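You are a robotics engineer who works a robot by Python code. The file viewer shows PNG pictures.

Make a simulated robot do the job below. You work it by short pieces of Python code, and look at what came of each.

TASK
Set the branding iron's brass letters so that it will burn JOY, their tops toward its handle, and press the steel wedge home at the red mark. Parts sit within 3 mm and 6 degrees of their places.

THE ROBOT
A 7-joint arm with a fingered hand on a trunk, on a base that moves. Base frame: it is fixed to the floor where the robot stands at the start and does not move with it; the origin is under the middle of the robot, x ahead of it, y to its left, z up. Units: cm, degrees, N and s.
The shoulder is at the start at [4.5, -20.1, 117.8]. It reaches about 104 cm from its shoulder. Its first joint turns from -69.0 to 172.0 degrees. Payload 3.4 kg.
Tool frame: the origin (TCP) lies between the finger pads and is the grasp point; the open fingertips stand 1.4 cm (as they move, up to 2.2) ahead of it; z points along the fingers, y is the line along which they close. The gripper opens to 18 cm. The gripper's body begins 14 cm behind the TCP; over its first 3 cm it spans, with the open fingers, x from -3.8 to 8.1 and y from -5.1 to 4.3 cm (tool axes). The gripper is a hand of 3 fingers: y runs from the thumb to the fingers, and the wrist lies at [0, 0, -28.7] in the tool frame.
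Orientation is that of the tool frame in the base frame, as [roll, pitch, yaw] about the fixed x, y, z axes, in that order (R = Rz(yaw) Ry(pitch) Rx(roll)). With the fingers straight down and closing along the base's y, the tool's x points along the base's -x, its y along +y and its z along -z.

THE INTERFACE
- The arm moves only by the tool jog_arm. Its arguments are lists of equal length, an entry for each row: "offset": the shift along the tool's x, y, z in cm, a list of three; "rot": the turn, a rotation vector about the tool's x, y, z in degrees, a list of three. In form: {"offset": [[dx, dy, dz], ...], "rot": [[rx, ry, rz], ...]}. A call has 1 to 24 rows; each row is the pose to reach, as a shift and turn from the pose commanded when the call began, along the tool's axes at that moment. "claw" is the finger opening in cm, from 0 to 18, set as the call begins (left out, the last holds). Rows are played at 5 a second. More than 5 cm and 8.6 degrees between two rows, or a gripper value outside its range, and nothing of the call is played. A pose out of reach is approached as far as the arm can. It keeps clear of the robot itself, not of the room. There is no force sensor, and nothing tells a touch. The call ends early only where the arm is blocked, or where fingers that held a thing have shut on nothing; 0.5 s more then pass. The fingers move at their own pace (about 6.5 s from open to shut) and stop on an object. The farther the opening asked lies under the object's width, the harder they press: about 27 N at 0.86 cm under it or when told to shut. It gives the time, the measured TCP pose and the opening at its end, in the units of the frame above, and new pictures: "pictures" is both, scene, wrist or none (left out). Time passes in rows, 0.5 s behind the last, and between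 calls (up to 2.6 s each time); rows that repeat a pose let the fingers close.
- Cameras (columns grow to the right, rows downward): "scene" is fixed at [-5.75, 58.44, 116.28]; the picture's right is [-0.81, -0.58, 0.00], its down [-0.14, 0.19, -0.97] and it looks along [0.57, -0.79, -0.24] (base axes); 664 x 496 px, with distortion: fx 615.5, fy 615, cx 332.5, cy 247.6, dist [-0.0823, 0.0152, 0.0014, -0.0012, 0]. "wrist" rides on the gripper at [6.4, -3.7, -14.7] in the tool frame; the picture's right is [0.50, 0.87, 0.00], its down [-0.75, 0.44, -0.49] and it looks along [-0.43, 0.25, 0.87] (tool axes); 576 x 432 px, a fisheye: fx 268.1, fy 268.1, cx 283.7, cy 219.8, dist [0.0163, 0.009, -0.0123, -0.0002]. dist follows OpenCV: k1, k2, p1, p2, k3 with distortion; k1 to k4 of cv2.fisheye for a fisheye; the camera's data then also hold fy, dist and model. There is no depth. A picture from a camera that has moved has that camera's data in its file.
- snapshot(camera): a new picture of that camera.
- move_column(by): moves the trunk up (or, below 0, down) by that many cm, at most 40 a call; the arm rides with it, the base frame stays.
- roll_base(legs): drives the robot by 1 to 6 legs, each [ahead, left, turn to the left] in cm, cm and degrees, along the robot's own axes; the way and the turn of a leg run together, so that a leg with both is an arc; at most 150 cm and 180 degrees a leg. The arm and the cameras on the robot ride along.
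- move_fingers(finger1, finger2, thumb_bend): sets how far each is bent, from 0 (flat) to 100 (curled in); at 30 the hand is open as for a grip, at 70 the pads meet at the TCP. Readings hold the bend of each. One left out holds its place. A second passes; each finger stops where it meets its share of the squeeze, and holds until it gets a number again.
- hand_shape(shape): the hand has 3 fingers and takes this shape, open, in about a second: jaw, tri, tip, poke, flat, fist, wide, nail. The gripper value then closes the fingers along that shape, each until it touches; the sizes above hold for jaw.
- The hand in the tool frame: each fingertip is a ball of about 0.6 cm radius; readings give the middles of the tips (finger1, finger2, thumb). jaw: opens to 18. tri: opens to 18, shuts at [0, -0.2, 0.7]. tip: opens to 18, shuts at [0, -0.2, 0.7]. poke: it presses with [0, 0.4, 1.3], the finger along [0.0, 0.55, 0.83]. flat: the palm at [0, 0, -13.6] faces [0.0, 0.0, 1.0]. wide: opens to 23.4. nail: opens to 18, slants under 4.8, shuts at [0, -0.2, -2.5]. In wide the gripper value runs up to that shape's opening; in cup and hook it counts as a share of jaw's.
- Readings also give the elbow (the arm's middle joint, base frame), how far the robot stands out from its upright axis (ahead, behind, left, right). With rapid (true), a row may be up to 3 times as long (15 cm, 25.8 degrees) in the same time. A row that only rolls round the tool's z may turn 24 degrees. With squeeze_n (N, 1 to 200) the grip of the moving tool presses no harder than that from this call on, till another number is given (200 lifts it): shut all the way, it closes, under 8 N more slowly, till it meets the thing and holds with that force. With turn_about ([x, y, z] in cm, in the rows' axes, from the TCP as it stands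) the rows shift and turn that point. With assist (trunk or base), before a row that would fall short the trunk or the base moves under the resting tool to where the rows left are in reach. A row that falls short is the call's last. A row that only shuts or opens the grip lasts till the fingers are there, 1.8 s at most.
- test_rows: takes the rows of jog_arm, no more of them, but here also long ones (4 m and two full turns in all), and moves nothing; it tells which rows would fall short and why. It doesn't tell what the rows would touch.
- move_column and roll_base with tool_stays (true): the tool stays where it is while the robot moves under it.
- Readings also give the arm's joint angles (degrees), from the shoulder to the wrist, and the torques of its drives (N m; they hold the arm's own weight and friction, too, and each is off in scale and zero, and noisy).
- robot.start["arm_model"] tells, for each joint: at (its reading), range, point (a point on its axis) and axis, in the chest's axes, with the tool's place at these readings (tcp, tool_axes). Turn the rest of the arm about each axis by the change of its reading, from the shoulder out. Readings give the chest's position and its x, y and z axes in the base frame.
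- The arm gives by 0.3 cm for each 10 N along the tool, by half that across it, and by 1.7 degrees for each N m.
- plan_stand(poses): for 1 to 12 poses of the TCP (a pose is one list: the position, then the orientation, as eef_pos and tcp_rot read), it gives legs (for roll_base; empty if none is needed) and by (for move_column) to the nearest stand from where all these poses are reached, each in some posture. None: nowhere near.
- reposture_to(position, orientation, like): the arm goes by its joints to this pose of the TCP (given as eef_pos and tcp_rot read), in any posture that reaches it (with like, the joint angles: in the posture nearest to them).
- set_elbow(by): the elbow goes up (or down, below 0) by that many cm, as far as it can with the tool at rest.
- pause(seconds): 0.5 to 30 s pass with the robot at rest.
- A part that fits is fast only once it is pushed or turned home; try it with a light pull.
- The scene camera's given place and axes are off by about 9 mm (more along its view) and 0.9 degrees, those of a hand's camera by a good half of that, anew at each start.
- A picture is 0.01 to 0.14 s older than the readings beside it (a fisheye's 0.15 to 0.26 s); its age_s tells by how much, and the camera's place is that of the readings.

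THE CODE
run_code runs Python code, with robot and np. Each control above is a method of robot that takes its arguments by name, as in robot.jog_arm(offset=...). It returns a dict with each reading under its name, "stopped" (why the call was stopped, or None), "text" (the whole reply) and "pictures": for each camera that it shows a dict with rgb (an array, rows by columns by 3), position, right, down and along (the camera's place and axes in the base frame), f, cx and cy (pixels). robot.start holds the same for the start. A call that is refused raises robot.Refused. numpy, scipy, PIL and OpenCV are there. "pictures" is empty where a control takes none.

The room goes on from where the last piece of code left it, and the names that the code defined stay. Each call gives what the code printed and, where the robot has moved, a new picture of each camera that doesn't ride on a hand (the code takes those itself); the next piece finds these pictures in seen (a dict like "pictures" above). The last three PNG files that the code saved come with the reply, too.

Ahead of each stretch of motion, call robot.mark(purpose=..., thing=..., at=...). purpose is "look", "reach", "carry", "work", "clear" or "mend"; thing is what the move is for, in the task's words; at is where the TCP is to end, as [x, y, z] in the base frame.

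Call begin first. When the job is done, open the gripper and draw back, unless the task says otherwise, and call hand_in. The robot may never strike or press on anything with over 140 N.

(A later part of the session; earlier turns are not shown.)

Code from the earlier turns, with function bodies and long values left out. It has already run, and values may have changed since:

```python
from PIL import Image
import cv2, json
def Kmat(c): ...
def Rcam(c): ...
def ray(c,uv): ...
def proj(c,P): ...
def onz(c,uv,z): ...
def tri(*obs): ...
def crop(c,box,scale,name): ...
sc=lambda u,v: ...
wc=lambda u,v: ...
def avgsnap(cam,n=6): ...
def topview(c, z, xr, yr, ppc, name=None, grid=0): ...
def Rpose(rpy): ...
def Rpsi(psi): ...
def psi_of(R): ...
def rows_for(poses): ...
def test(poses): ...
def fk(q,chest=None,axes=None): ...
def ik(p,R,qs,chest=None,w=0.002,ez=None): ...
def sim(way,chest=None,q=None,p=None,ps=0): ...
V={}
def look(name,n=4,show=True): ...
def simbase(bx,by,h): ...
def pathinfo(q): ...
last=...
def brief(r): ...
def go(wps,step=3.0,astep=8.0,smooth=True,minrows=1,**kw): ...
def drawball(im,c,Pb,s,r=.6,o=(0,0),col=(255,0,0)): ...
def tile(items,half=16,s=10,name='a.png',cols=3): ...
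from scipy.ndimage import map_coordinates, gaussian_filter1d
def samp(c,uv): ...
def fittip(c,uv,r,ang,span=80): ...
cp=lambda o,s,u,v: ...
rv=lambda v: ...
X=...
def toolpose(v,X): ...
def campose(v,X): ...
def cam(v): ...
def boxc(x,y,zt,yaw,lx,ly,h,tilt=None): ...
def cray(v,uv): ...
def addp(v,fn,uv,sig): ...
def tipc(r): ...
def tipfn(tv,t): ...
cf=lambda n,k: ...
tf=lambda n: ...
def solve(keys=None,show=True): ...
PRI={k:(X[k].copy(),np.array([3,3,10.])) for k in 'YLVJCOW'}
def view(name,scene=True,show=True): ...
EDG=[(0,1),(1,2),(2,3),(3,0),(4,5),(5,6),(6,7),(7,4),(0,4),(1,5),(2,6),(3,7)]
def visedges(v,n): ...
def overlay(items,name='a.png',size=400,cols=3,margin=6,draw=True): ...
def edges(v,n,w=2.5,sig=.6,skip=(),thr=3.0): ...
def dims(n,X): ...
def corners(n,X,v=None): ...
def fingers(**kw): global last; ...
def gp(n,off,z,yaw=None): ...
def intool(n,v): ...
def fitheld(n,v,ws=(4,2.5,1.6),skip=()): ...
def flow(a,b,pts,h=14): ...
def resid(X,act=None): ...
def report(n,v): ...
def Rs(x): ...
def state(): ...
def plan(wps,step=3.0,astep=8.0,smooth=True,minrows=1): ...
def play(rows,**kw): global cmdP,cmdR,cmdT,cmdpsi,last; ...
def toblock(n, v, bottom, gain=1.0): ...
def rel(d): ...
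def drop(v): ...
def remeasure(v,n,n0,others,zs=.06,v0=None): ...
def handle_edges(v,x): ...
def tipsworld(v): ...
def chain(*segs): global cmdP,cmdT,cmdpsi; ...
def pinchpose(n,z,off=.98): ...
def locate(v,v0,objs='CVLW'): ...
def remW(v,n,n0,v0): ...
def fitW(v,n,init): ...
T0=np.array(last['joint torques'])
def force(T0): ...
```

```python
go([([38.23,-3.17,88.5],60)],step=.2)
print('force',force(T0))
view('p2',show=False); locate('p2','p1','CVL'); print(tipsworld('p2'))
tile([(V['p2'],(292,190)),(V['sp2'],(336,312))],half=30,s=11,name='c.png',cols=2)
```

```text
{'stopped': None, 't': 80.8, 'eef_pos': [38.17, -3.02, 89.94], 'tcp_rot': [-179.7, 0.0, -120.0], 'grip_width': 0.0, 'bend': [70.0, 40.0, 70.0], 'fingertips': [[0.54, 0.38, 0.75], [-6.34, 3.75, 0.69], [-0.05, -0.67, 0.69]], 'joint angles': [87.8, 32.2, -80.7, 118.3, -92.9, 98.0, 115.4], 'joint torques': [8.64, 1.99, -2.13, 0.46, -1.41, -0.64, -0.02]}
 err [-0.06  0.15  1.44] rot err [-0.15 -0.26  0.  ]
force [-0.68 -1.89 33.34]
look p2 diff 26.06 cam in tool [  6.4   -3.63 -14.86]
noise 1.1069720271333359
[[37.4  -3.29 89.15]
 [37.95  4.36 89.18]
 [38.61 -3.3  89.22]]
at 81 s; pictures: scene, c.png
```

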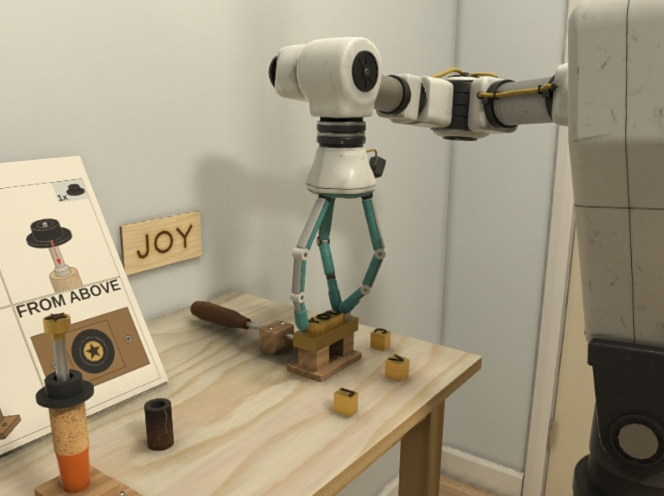

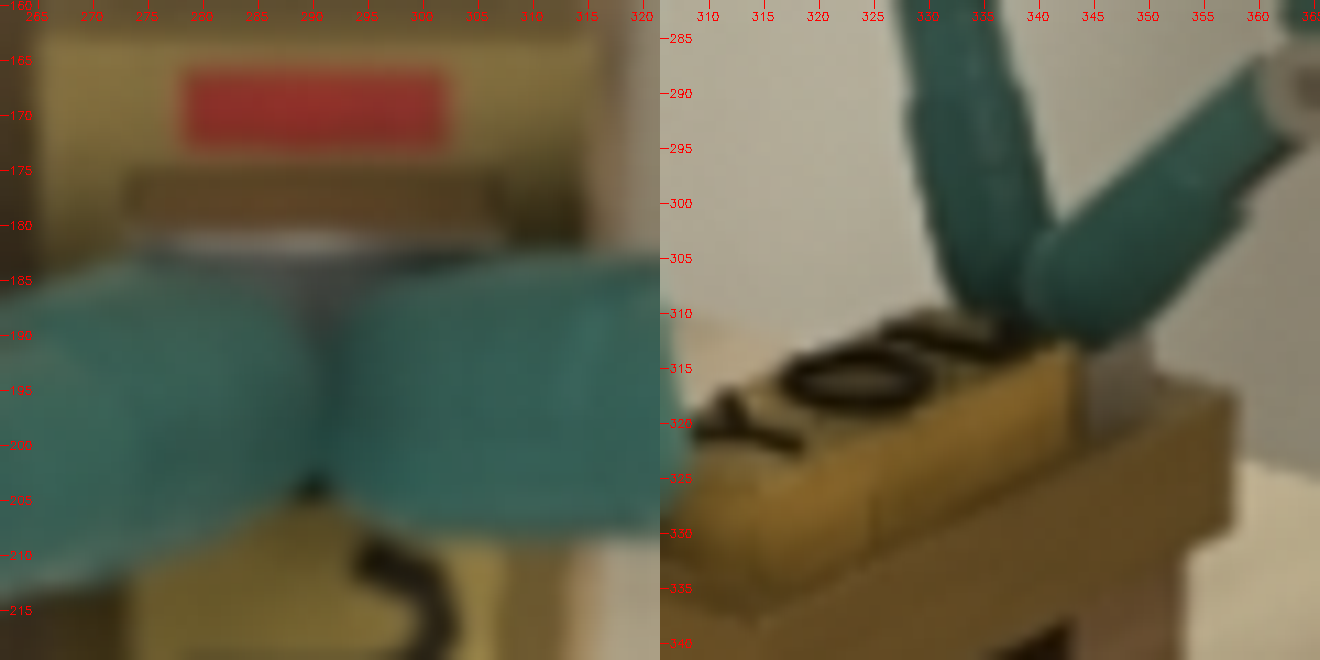

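```python
go([([38.25,-3.2,87.85],60)],step=.25)
print('force',force(T0))
view('p3',show=False); locate('p3','p2','CVL'); print(tipsworld('p3'))
print(last['text'] if last['stopped'] else '')
if not last['stopped']:
    go([([38.2,-3.1,90.0],60),([38.17,-2.6,90.8],60)],step=.6,smooth=False)
    fingers(finger1=61.5,thumb_bend=61.5)
    view('p4',show=False); locate('p4','w9','CVL'); fitW('p4','W_s4',X['W_s8'])
    tile([(V[k],(292,185)) for k in ('w9','p3','p4')]+[(V[k],(338,314)) for k in ('sw9','sp3','sp4')],half=25,s=10,name='c.png',cols=3)
```

```text
{'stopped': None, 't': 82.0, 'eef_pos': [38.36, -3.18, 89.83], 'tcp_rot': [-179.5, -0.1, -120.1], 'grip_width': 0.0, 'bend': [70.0, 40.0, 72.0], 'fingertips': [[0.64, 0.47, 0.66], [-6.34, 3.75, 0.69], [0.02, -0.54, 0.52]], 'joint angles': [87.6, 32.3, -80.8, 118.2, -93.3, 98.0, 115.1], 'joint torques': [3.32, 1.67, -6.3, 0.71, -1.91, -1.06, 0.02]}
 err [0.11 0.02 1.98] rot err [-0.34 -0.38 -0.1 ]
force [ 0.43 -3.28 46.92]
look p3 diff 0.78 cam in tool [  6.55  -3.55 -14.78]
noise 1.1057595474003472
[[37.35 -3.36 89.15]
 [38.02  4.32 89.08]
 [38.54 -3.33 89.29]]

{'stopped': None, 't': 83.8, 'eef_pos': [38.25, -2.49, 90.87], 'tcp_rot': [179.8, 0.2, -119.9], 'grip_width': 0.0, 'bend': [70.0, 40.0, 70.0], 'fingertips': [[0.5, 0.38, 0.87], [-6.34, 3.75, 0.69], [0.0, -0.64, 0.76]], 'joint angles': [88.5, 31.6, -79.8, 118.4, -91.8, 98.5, 116.1], 'joint torques': [20.21, 0.71, 8.64, 1.67, 0.94, 0.1, 0.04]}
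 err [0.08 0.11 0.07] rot err [0.27 0.07 0.1 ]
{'stopped': None, 't': 85.1, 'eef_pos': [38.22, -2.52, 90.83], 'tcp_rot': [179.8, 0.2, -119.9], 'grip_width': 3.15, 'bend': [61.0, 40.0, 61.0], 'fingertips': [[2.34, 1.32, 0.77], [-6.34, 3.75, 0.69], [0.01, -2.68, 0.69]], 'joint angles': [88.4, 31.6, -79.8, 118.4, -91.8, 98.5, 116.1], 'joint torques': [19.44, 1.21, 8.41, 1.3, 0.84, 0.02, -0.01]}
 err [0.05 0.08 0.03] rot err [0.27 0.07 0.1 ]
look p4 diff 5.52 cam in tool [  6.51  -3.61 -14.79]
noise 1.1076062315694168
rms 0.51 5346
W_s4 [38.04 -3.46 -0.46 88.54] +- [0.02 0.03 1.03 0.07]
at 85 s; pictures: scene, c.png
```

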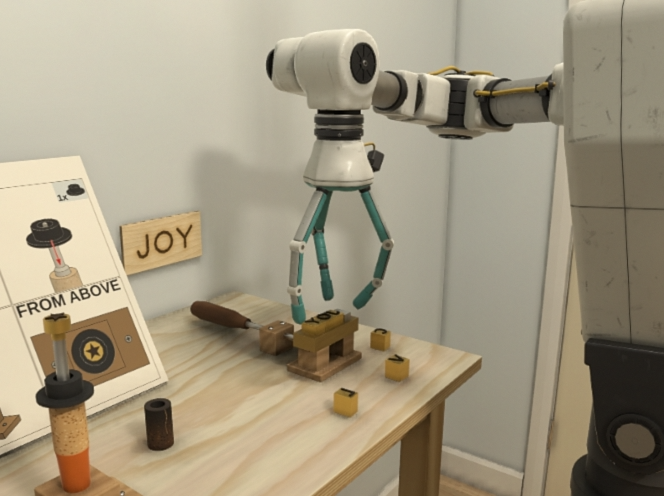

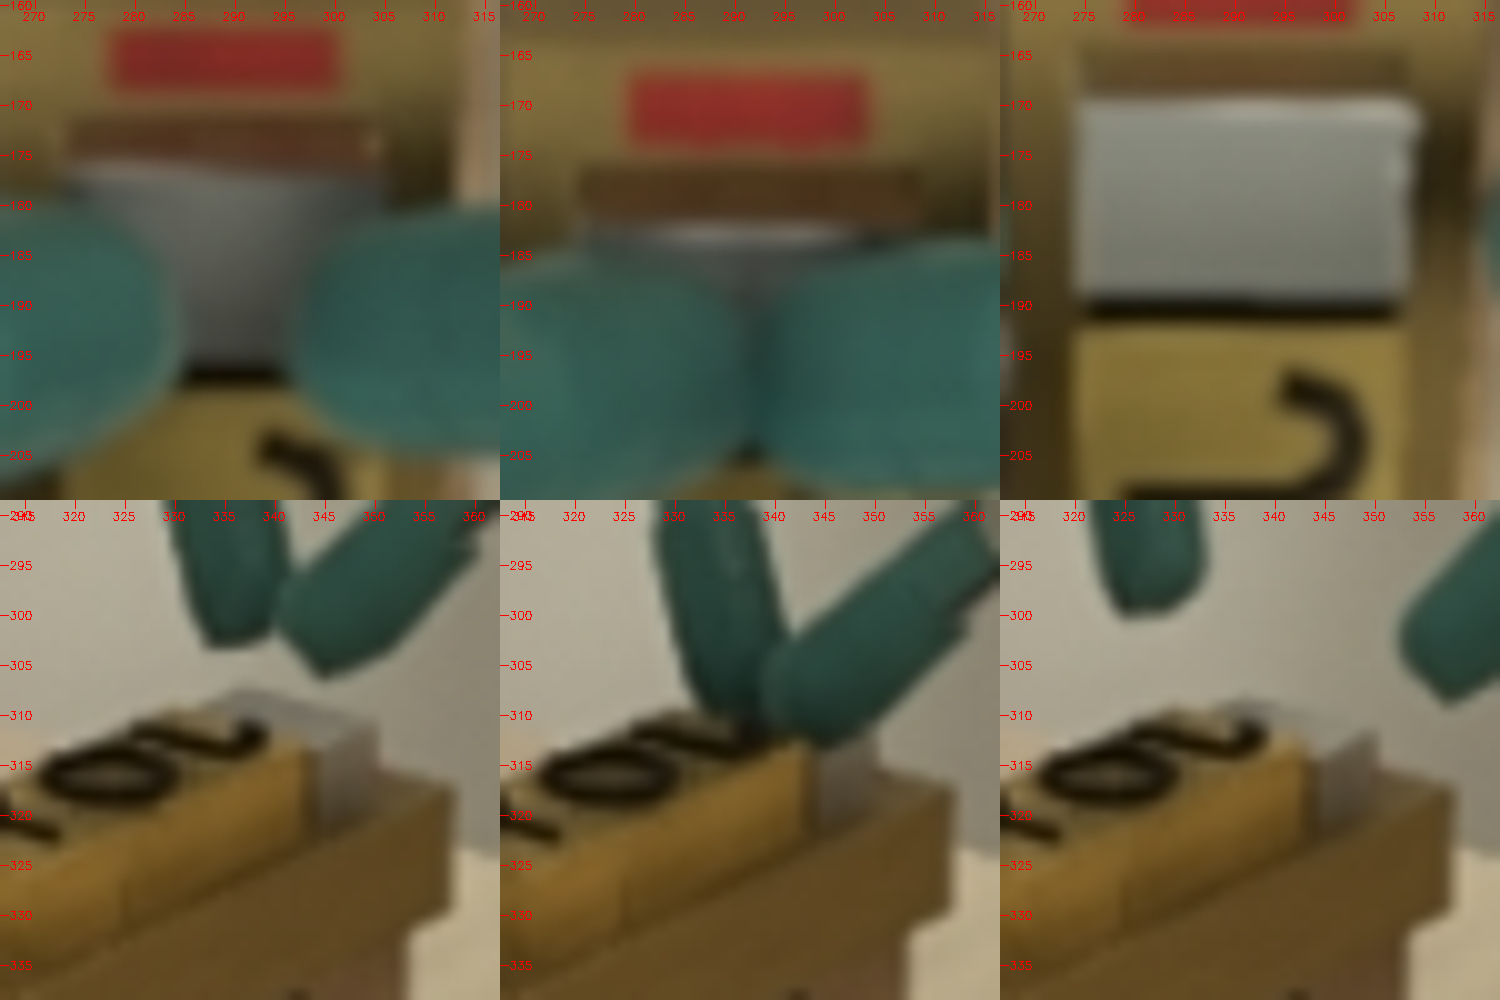

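```python
robot.mark(purpose='work',thing='steel wedge',at=[38.15,-2.55,89.7])
go([([38.13,-2.56,89.15],60)],step=.5,squeeze_n=7)
T1=np.array(last['joint torques'])
fingers(finger1=65.5,thumb_bend=65.5); print('force',force(T0))
view('q1',show=False)
go([rel([0,0,.4])],step=.2); print('force',force(T0))
view('q2',show=False)
for v in ('q1','q2'):
    locate(v,'p4','CVL'); print(tipsworld(v)); fitW(v,'W_s'+v,X['W_s4'])
tile([(V[k],(292,185)) for k in ('q1','q2')]+[(V[k],(338,314)) for k in ('sq1','sq2')],half=30,s=10,name='c.png',cols=2)
```

```text
{'stopped': None, 't': 86.3, 'eef_pos': [38.15, -2.7, 89.15], 'tcp_rot': [179.8, 0.2, -119.9], 'grip_width': 3.16, 'bend': [61.0, 40.0, 61.0], 'fingertips': [[2.34, 1.32, 0.77], [-6.34, 3.75, 0.69], [0.01, -2.68, 0.69]], 'joint angles': [86.9, 31.9, -80.9, 118.5, -93.8, 97.5, 115.9], 'joint torques': [19.4, 1.58, 8.08, 1.6, 0.75, -0.04, -0.02]}
 err [ 0.02 -0.14  0.  ] rot err [0.27 0.07 0.1 ]
{'stopped': None, 't': 87.7, 'eef_pos': [38.15, -2.71, 89.13], 'tcp_rot': [179.8, 0.1, -119.9], 'grip_width': 1.65, 'bend': [65.0, 40.0, 65.0], 'fingertips': [[1.55, 0.92, 0.78], [-6.34, 3.75, 0.69], [0.02, -1.8, 0.65]], 'joint angles': [86.9, 31.9, -80.9, 118.5, -93.8, 97.5, 115.9], 'joint torques': [19.72, 0.38, 8.56, 1.59, 0.86, -0.36, 0.07]}
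 err [ 0.02 -0.15 -0.02] rot err [0.19 0.12 0.1 ]
force [-0.01 -1.37 -0.03]
look q1 diff 5.38 cam in tool [  6.23  -3.56 -14.75]
noise 1.1064846499034946
{'stopped': None, 't': 89.1, 'eef_pos': [38.12, -2.57, 89.65], 'tcp_rot': [179.8, 0.2, -119.9], 'grip_width': 1.87, 'bend': [64.0, 40.0, 65.0], 'fingertips': [[1.76, 1.13, 0.86], [-6.34, 3.75, 0.69], [-0.05, -1.79, 0.74]], 'joint angles': [87.4, 31.8, -80.5, 118.4, -93.2, 97.8, 115.9], 'joint torques': [19.23, 1.78, 8.05, 1.71, 0.79, -0.04, -0.02]}
 err [-0.01 -0.01  0.1 ] rot err [0.27 0.07 0.1 ]
force [ 0.01 -0.16  0.97]
look q2 diff 3.81 cam in tool [  6.38  -3.68 -14.77]
noise 1.1079829153347516
[[36.47 -3.49 88.3 ]
 [37.98  4.76 88.41]
 [39.59 -3.53 88.42]]
rms 0.51 5502
W_sq1 [38.05 -3.56 -0.64 88.71] +- [0.03 0.06 0.94 0.15]
[[36.18 -3.49 88.75]
 [37.98  4.83 88.95]
 [39.61 -3.39 88.86]]
rms 0.51 5643
W_sq2 [38.04 -3.46 -0.68 88.49] +- [0.05 0.02 1.32 0.05]
at 89 s; pictures: scene, c.png
```

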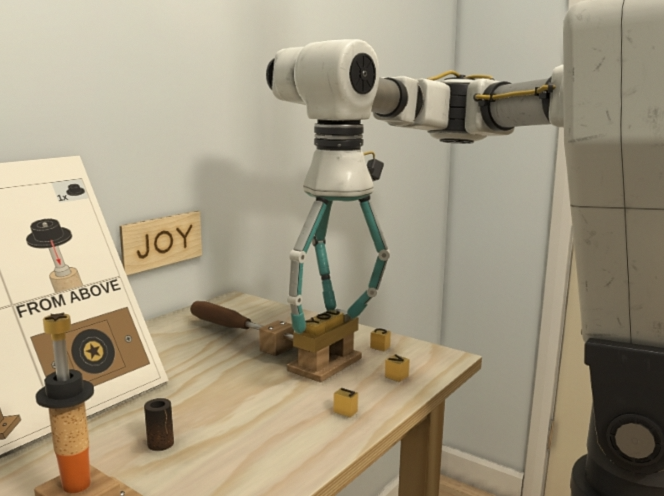

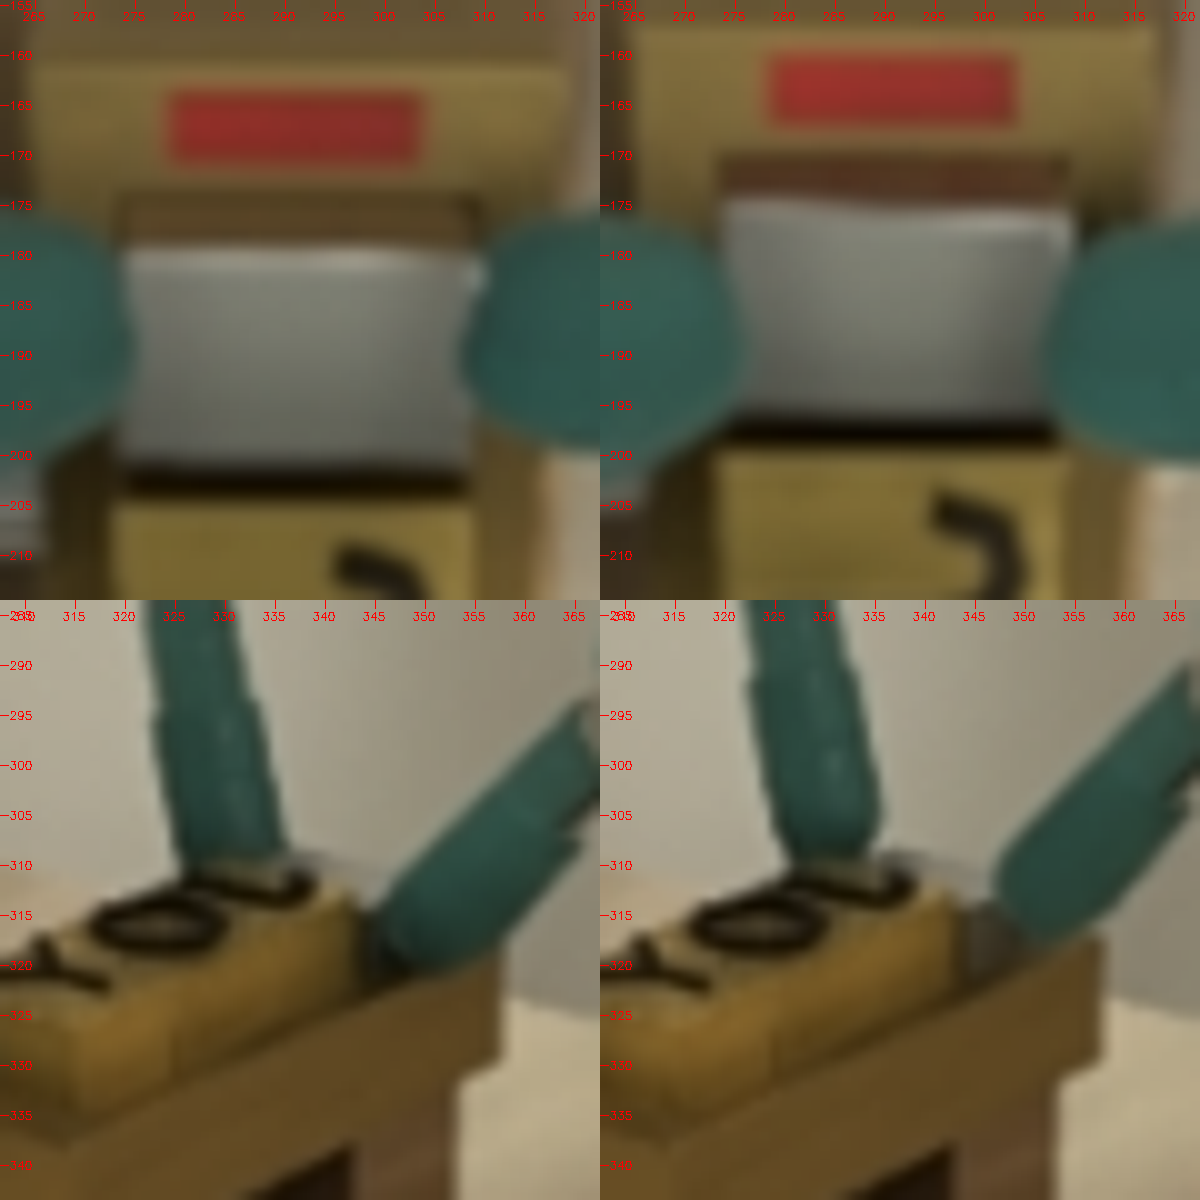

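```python
robot.mark(purpose='clear',thing='branding iron',at=[37.5,-4,101])
go([rel([0,0,5]),([37.5,-4,101],60)],step=1.2,claw=18)
view('f1'); locate('f1','p4','CVL')
a=topview(cam('f1'),88.75,(33,45),(-7,6),60,None,1)
Image.fromarray(np.hstack([a,topview(cam('f1'),88.75,(33,45),(-7,6),60)[:,::-1]])).save('a.png')
crop(V['sf1'],(180,285,440,425),5,'b.png')
flow(V['s0'],V['sf1'],dict(C=(381,339),L=(346,402),V=(394,371),cyl=(160,420),clamp=(277,338),easel=(160,380),pen=(60,330)),h=10)
```

```text
{'stopped': None, 't': 91.9, 'eef_pos': [37.48, -4.08, 101.08], 'tcp_rot': [179.8, 0.2, -119.9], 'grip_width': 18.03, 'bend': [30.0, 30.0, 27.0], 'fingertips': [[8.35, 4.79, 0.87], [-8.39, 4.85, 0.76], [0.07, -9.73, 0.77]], 'joint angles': [103.7, 33.6, -80.5, 117.6, -76.8, 99.1, 115.7], 'joint torques': [19.76, 1.0, 8.14, -1.27, 0.92, 0.0, -0.02]}
 err [-0.02 -0.08  0.08] rot err [0.27 0.07 0.1 ]
look f1 diff 4.93 cam in tool [  6.36  -3.55 -14.72]
noise 1.1073839982594547
C [-0.16  0.14] 0.968
L [-0.03  0.07] 0.995
V [-0.06  0.05] 0.991
cyl [0.   0.04] 0.997
clamp [-0.7   0.37] 0.885
easel [-0.06  0.05] 0.998
pen [0.03 0.02] 0.997
at 92 s; pictures: scene, w.png, a.png, b.png
```

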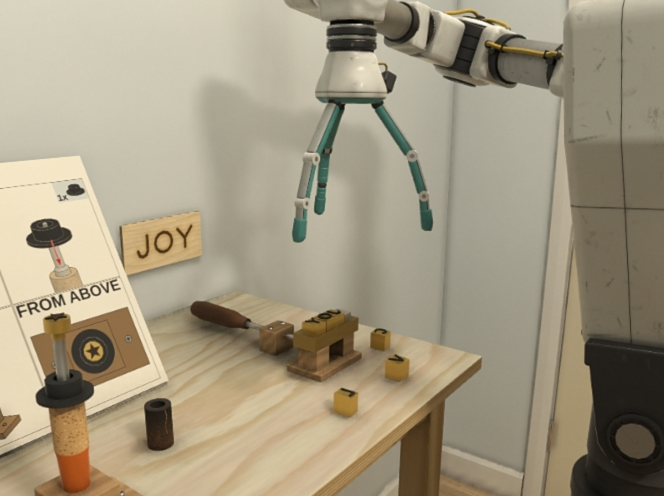

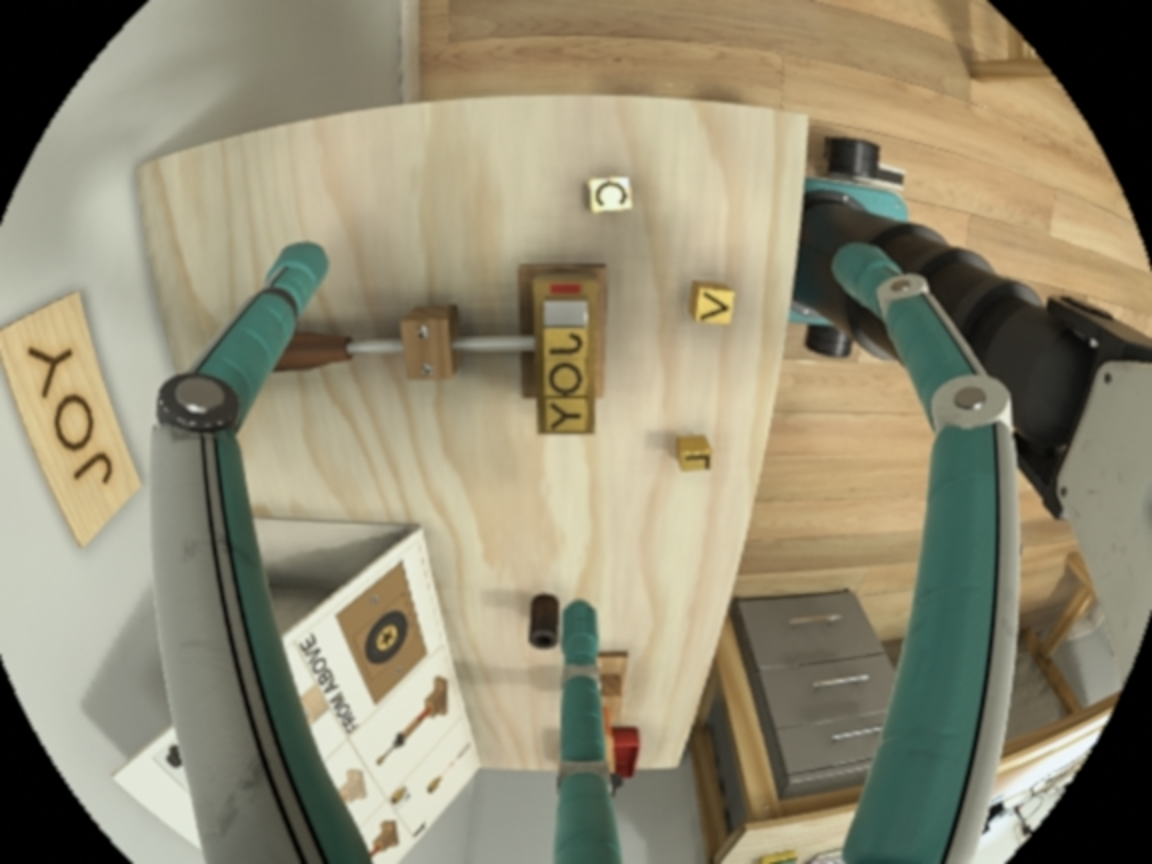

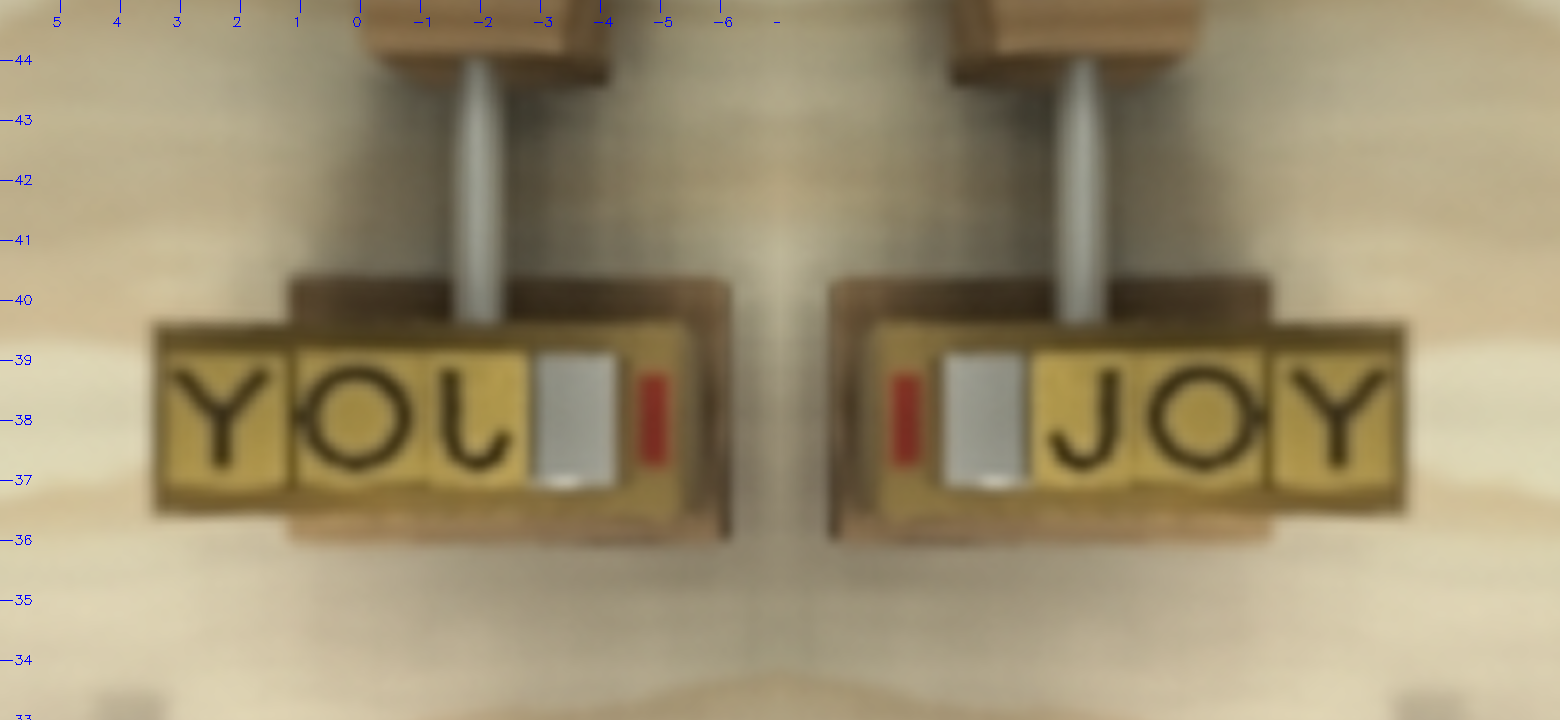

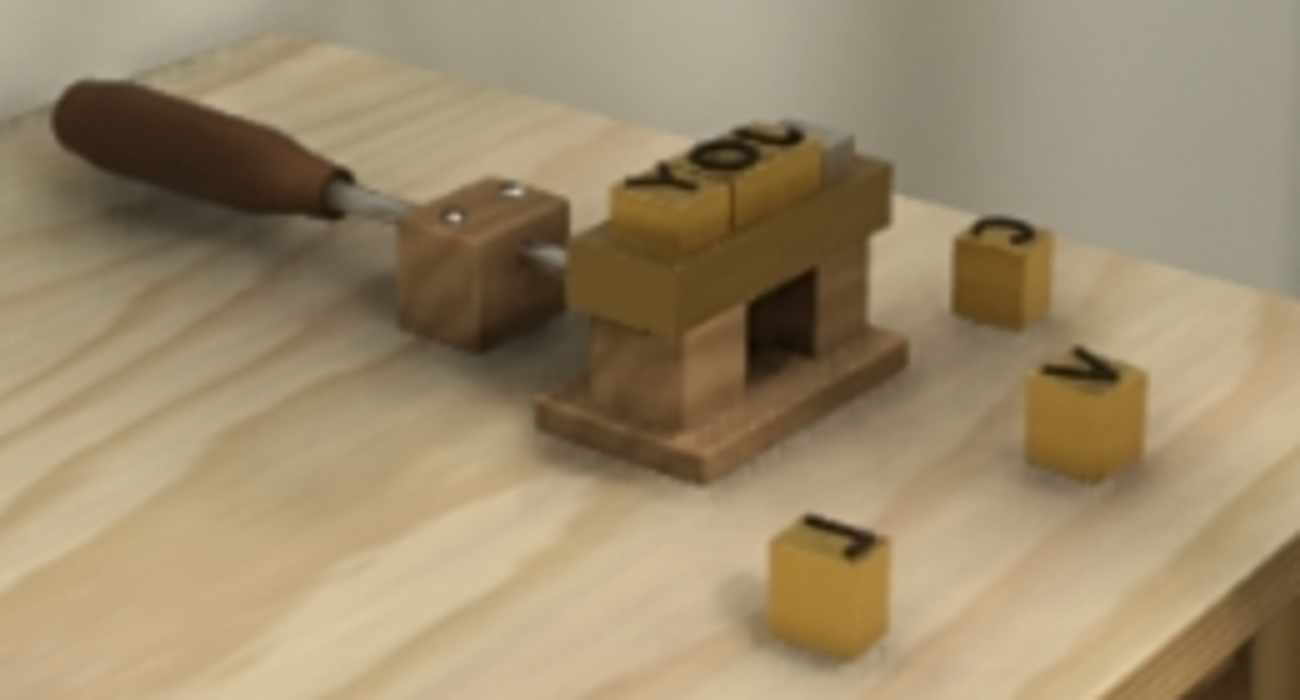

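```python
V['sf2']=avgsnap('scene',6)
flow(V['sp4'],V['sf2'],dict(Y=(312,321),O=(323,316),J=(334,312),W=(347,315)),h=5)
tile([(V[k],(328,320)) for k in ('sp4','sq2','sf1','sf2')],half=32,s=11,name='c.png',cols=2)
Image.fromarray(np.vstack([topview(cam(v),88.75,(35.8,40.3),(-6.5,4.5),90,None,1) for v in ('p4','q2','f1')])).save('a.png')
```

```text
noise 1.107664997994783
Y [ 0.52 -0.05] 0.985
O [ 1.13 -0.44] 0.984
J [ 0.86 -0.4 ] 0.988
W [ 0.47 -0.07] 0.981
at 92 s; pictures: c.png, a.png
```

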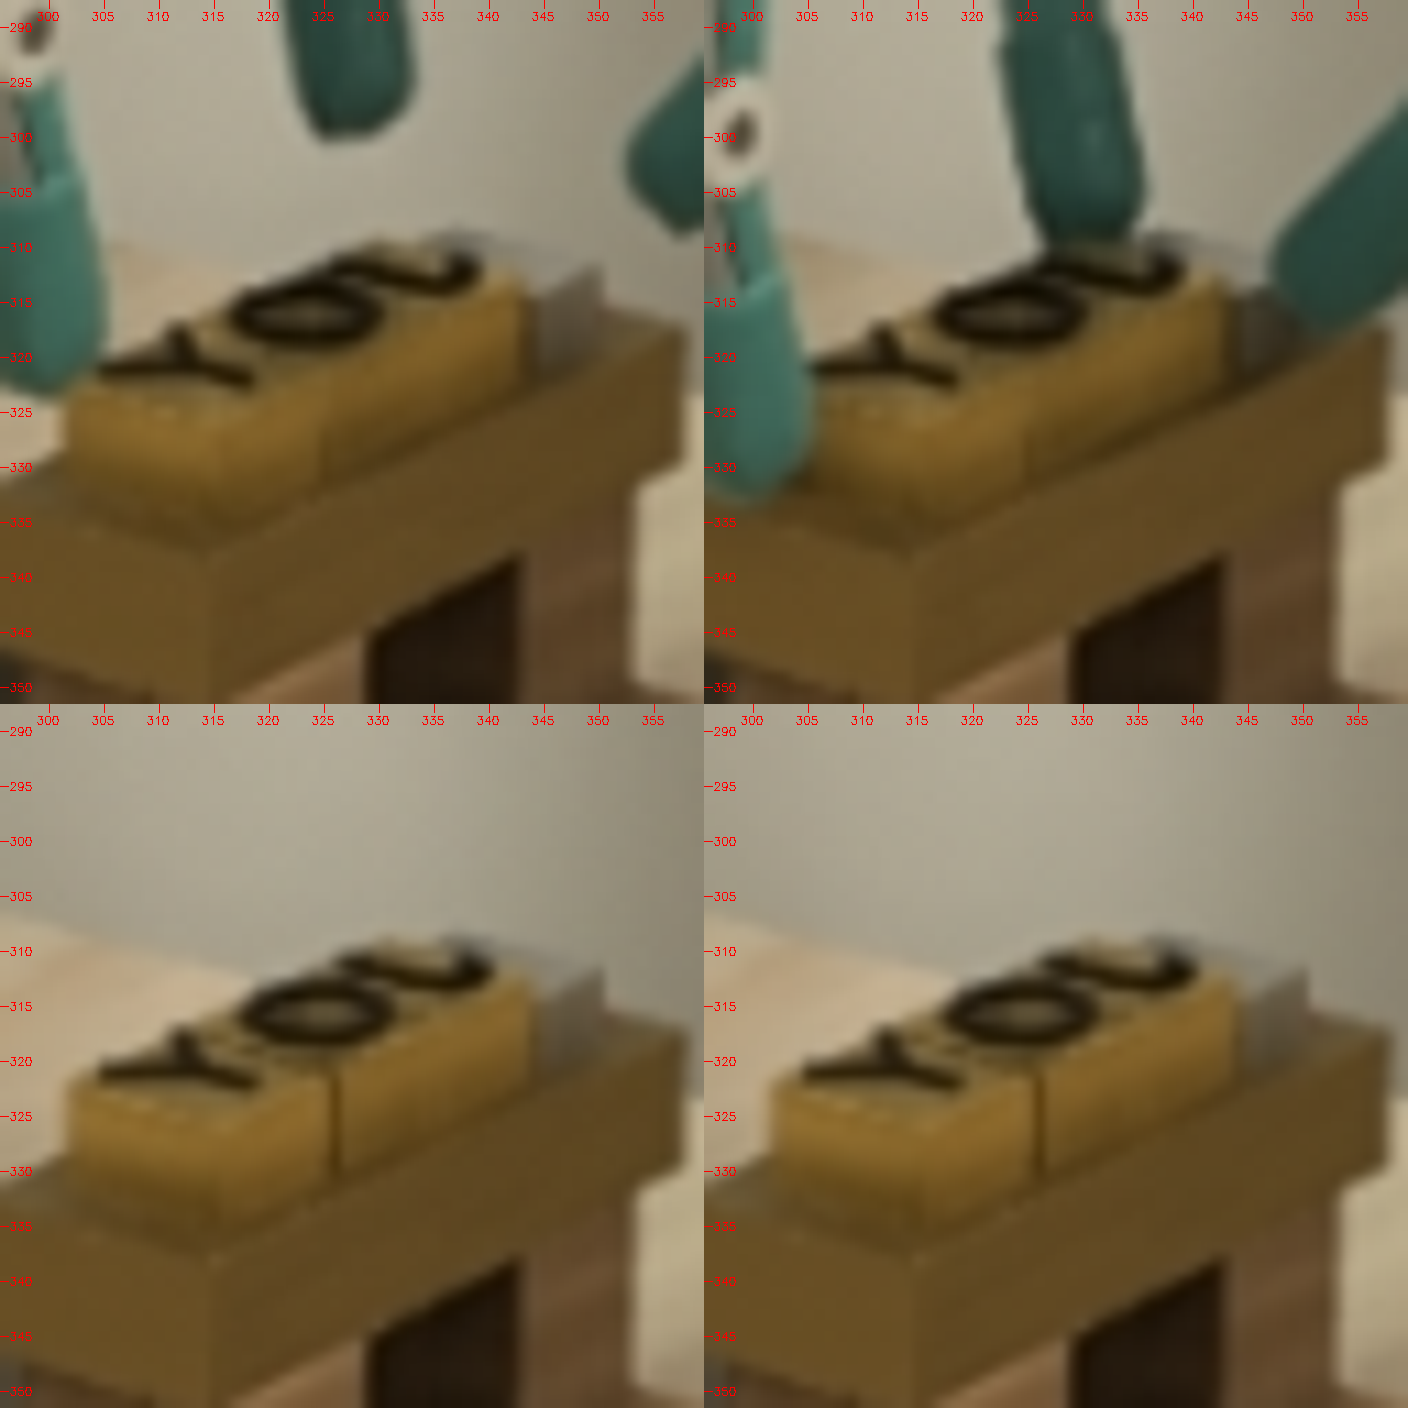

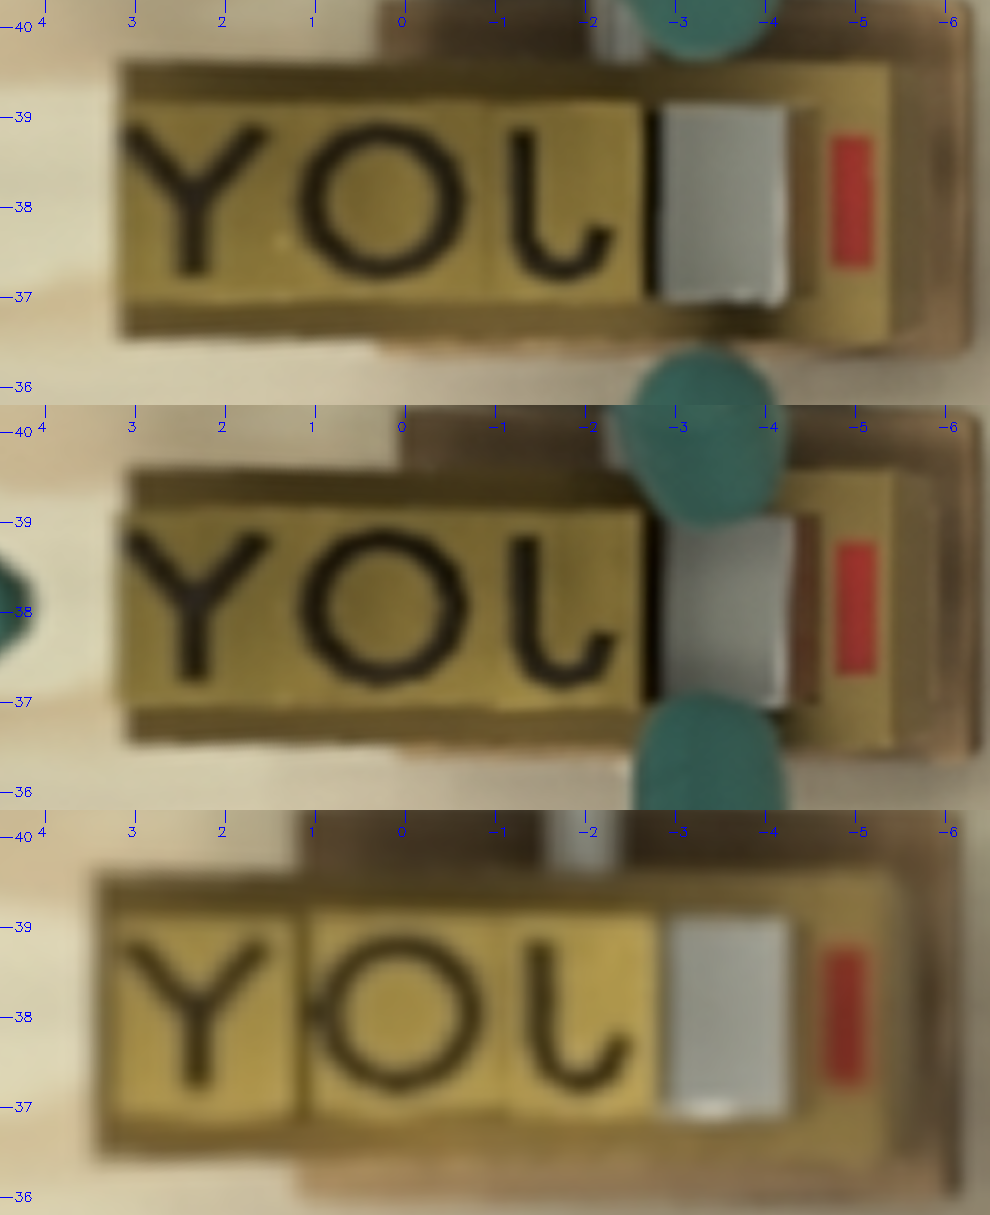

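```python
def edgepos(c,p0,N,T,half=2.5,tl=1.0):
    t=np.arange(-half-1.5,half+1.51,.05); I=np.mean([samp(c,np.array(p0)+np.array(T)*o+np.outer(t,N)) for o in np.linspace(-tl,tl,7)],0)
    g=np.linalg.norm(gaussian_filter1d(I,10,axis=0,order=1),axis=1)[30:-30]; return round(float(t[30:-30][g.argmax()]),2),round(float(g.max()*20),1)
for k in ('sw8','sw9','sp1','sp3','sp4','sq2','sf2'):
    c=V[k]; print(k,'right',edgepos(c,(350.3,313.5),(1,0),(0,1),1.5,.7),'front top',edgepos(c,(347.5,313),(0,1),(1,-.44),1.8,1.3),'back top',edgepos(c,(339.5,308.5),(0,1),(1,.25),1.3,1.),'holder',edgepos(c,(357.8,322),(1,0),(0,1),1.5,2))
ims=[]
for k in ('sw9','sp4','sf2'):
    a=V[k]['rgb'][302:328,330:360].astype(float); a=np.clip((a-60)*2,0,255).astype(np.uint8); ims.append(cv2.resize(a,None,fx=17,fy=17,interpolation=cv2.INTER_CUBIC))
Image.fromarray(np.hstack(ims)).save('a.png')
```

```text
sw8 right (-0.2, 10.0) front top (-1.05, 57.3) back top (-0.95, 28.9) holder (-0.05, 55.9)
sw9 right (0.1, 41.0) front top (-1.0, 20.9) back top (-0.9, 34.8) holder (-0.05, 53.0)
sp1 right (0.1, 45.8) front top (-0.7, 30.5) back top (1.3, 11.7) holder (-0.05, 52.5)
sp3 right (0.1, 47.2) front top (-0.35, 32.6) back top (1.3, 10.7) holder (-0.05, 53.3)
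sp4 right (0.1, 41.5) front top (-0.1, 37.4) back top (0.1, 30.7) holder (-0.05, 51.6)
sq2 right (-1.5, 8.8) front top (0.3, 21.1) back top (0.1, 39.4) holder (-0.05, 52.9)
sf2 right (0.2, 44.8) front top (0.05, 31.4) back top (1.3, 46.7) holder (-0.05, 52.5)
at 92 s; pictures: a.png
```

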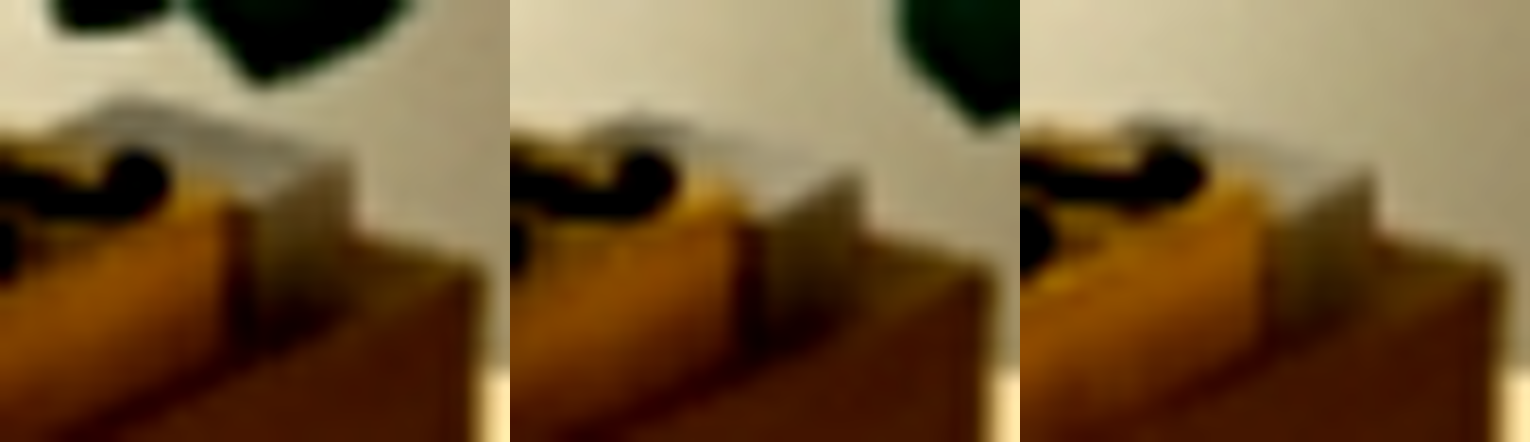

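Request:
hand_in()

```text
Handed in.
```

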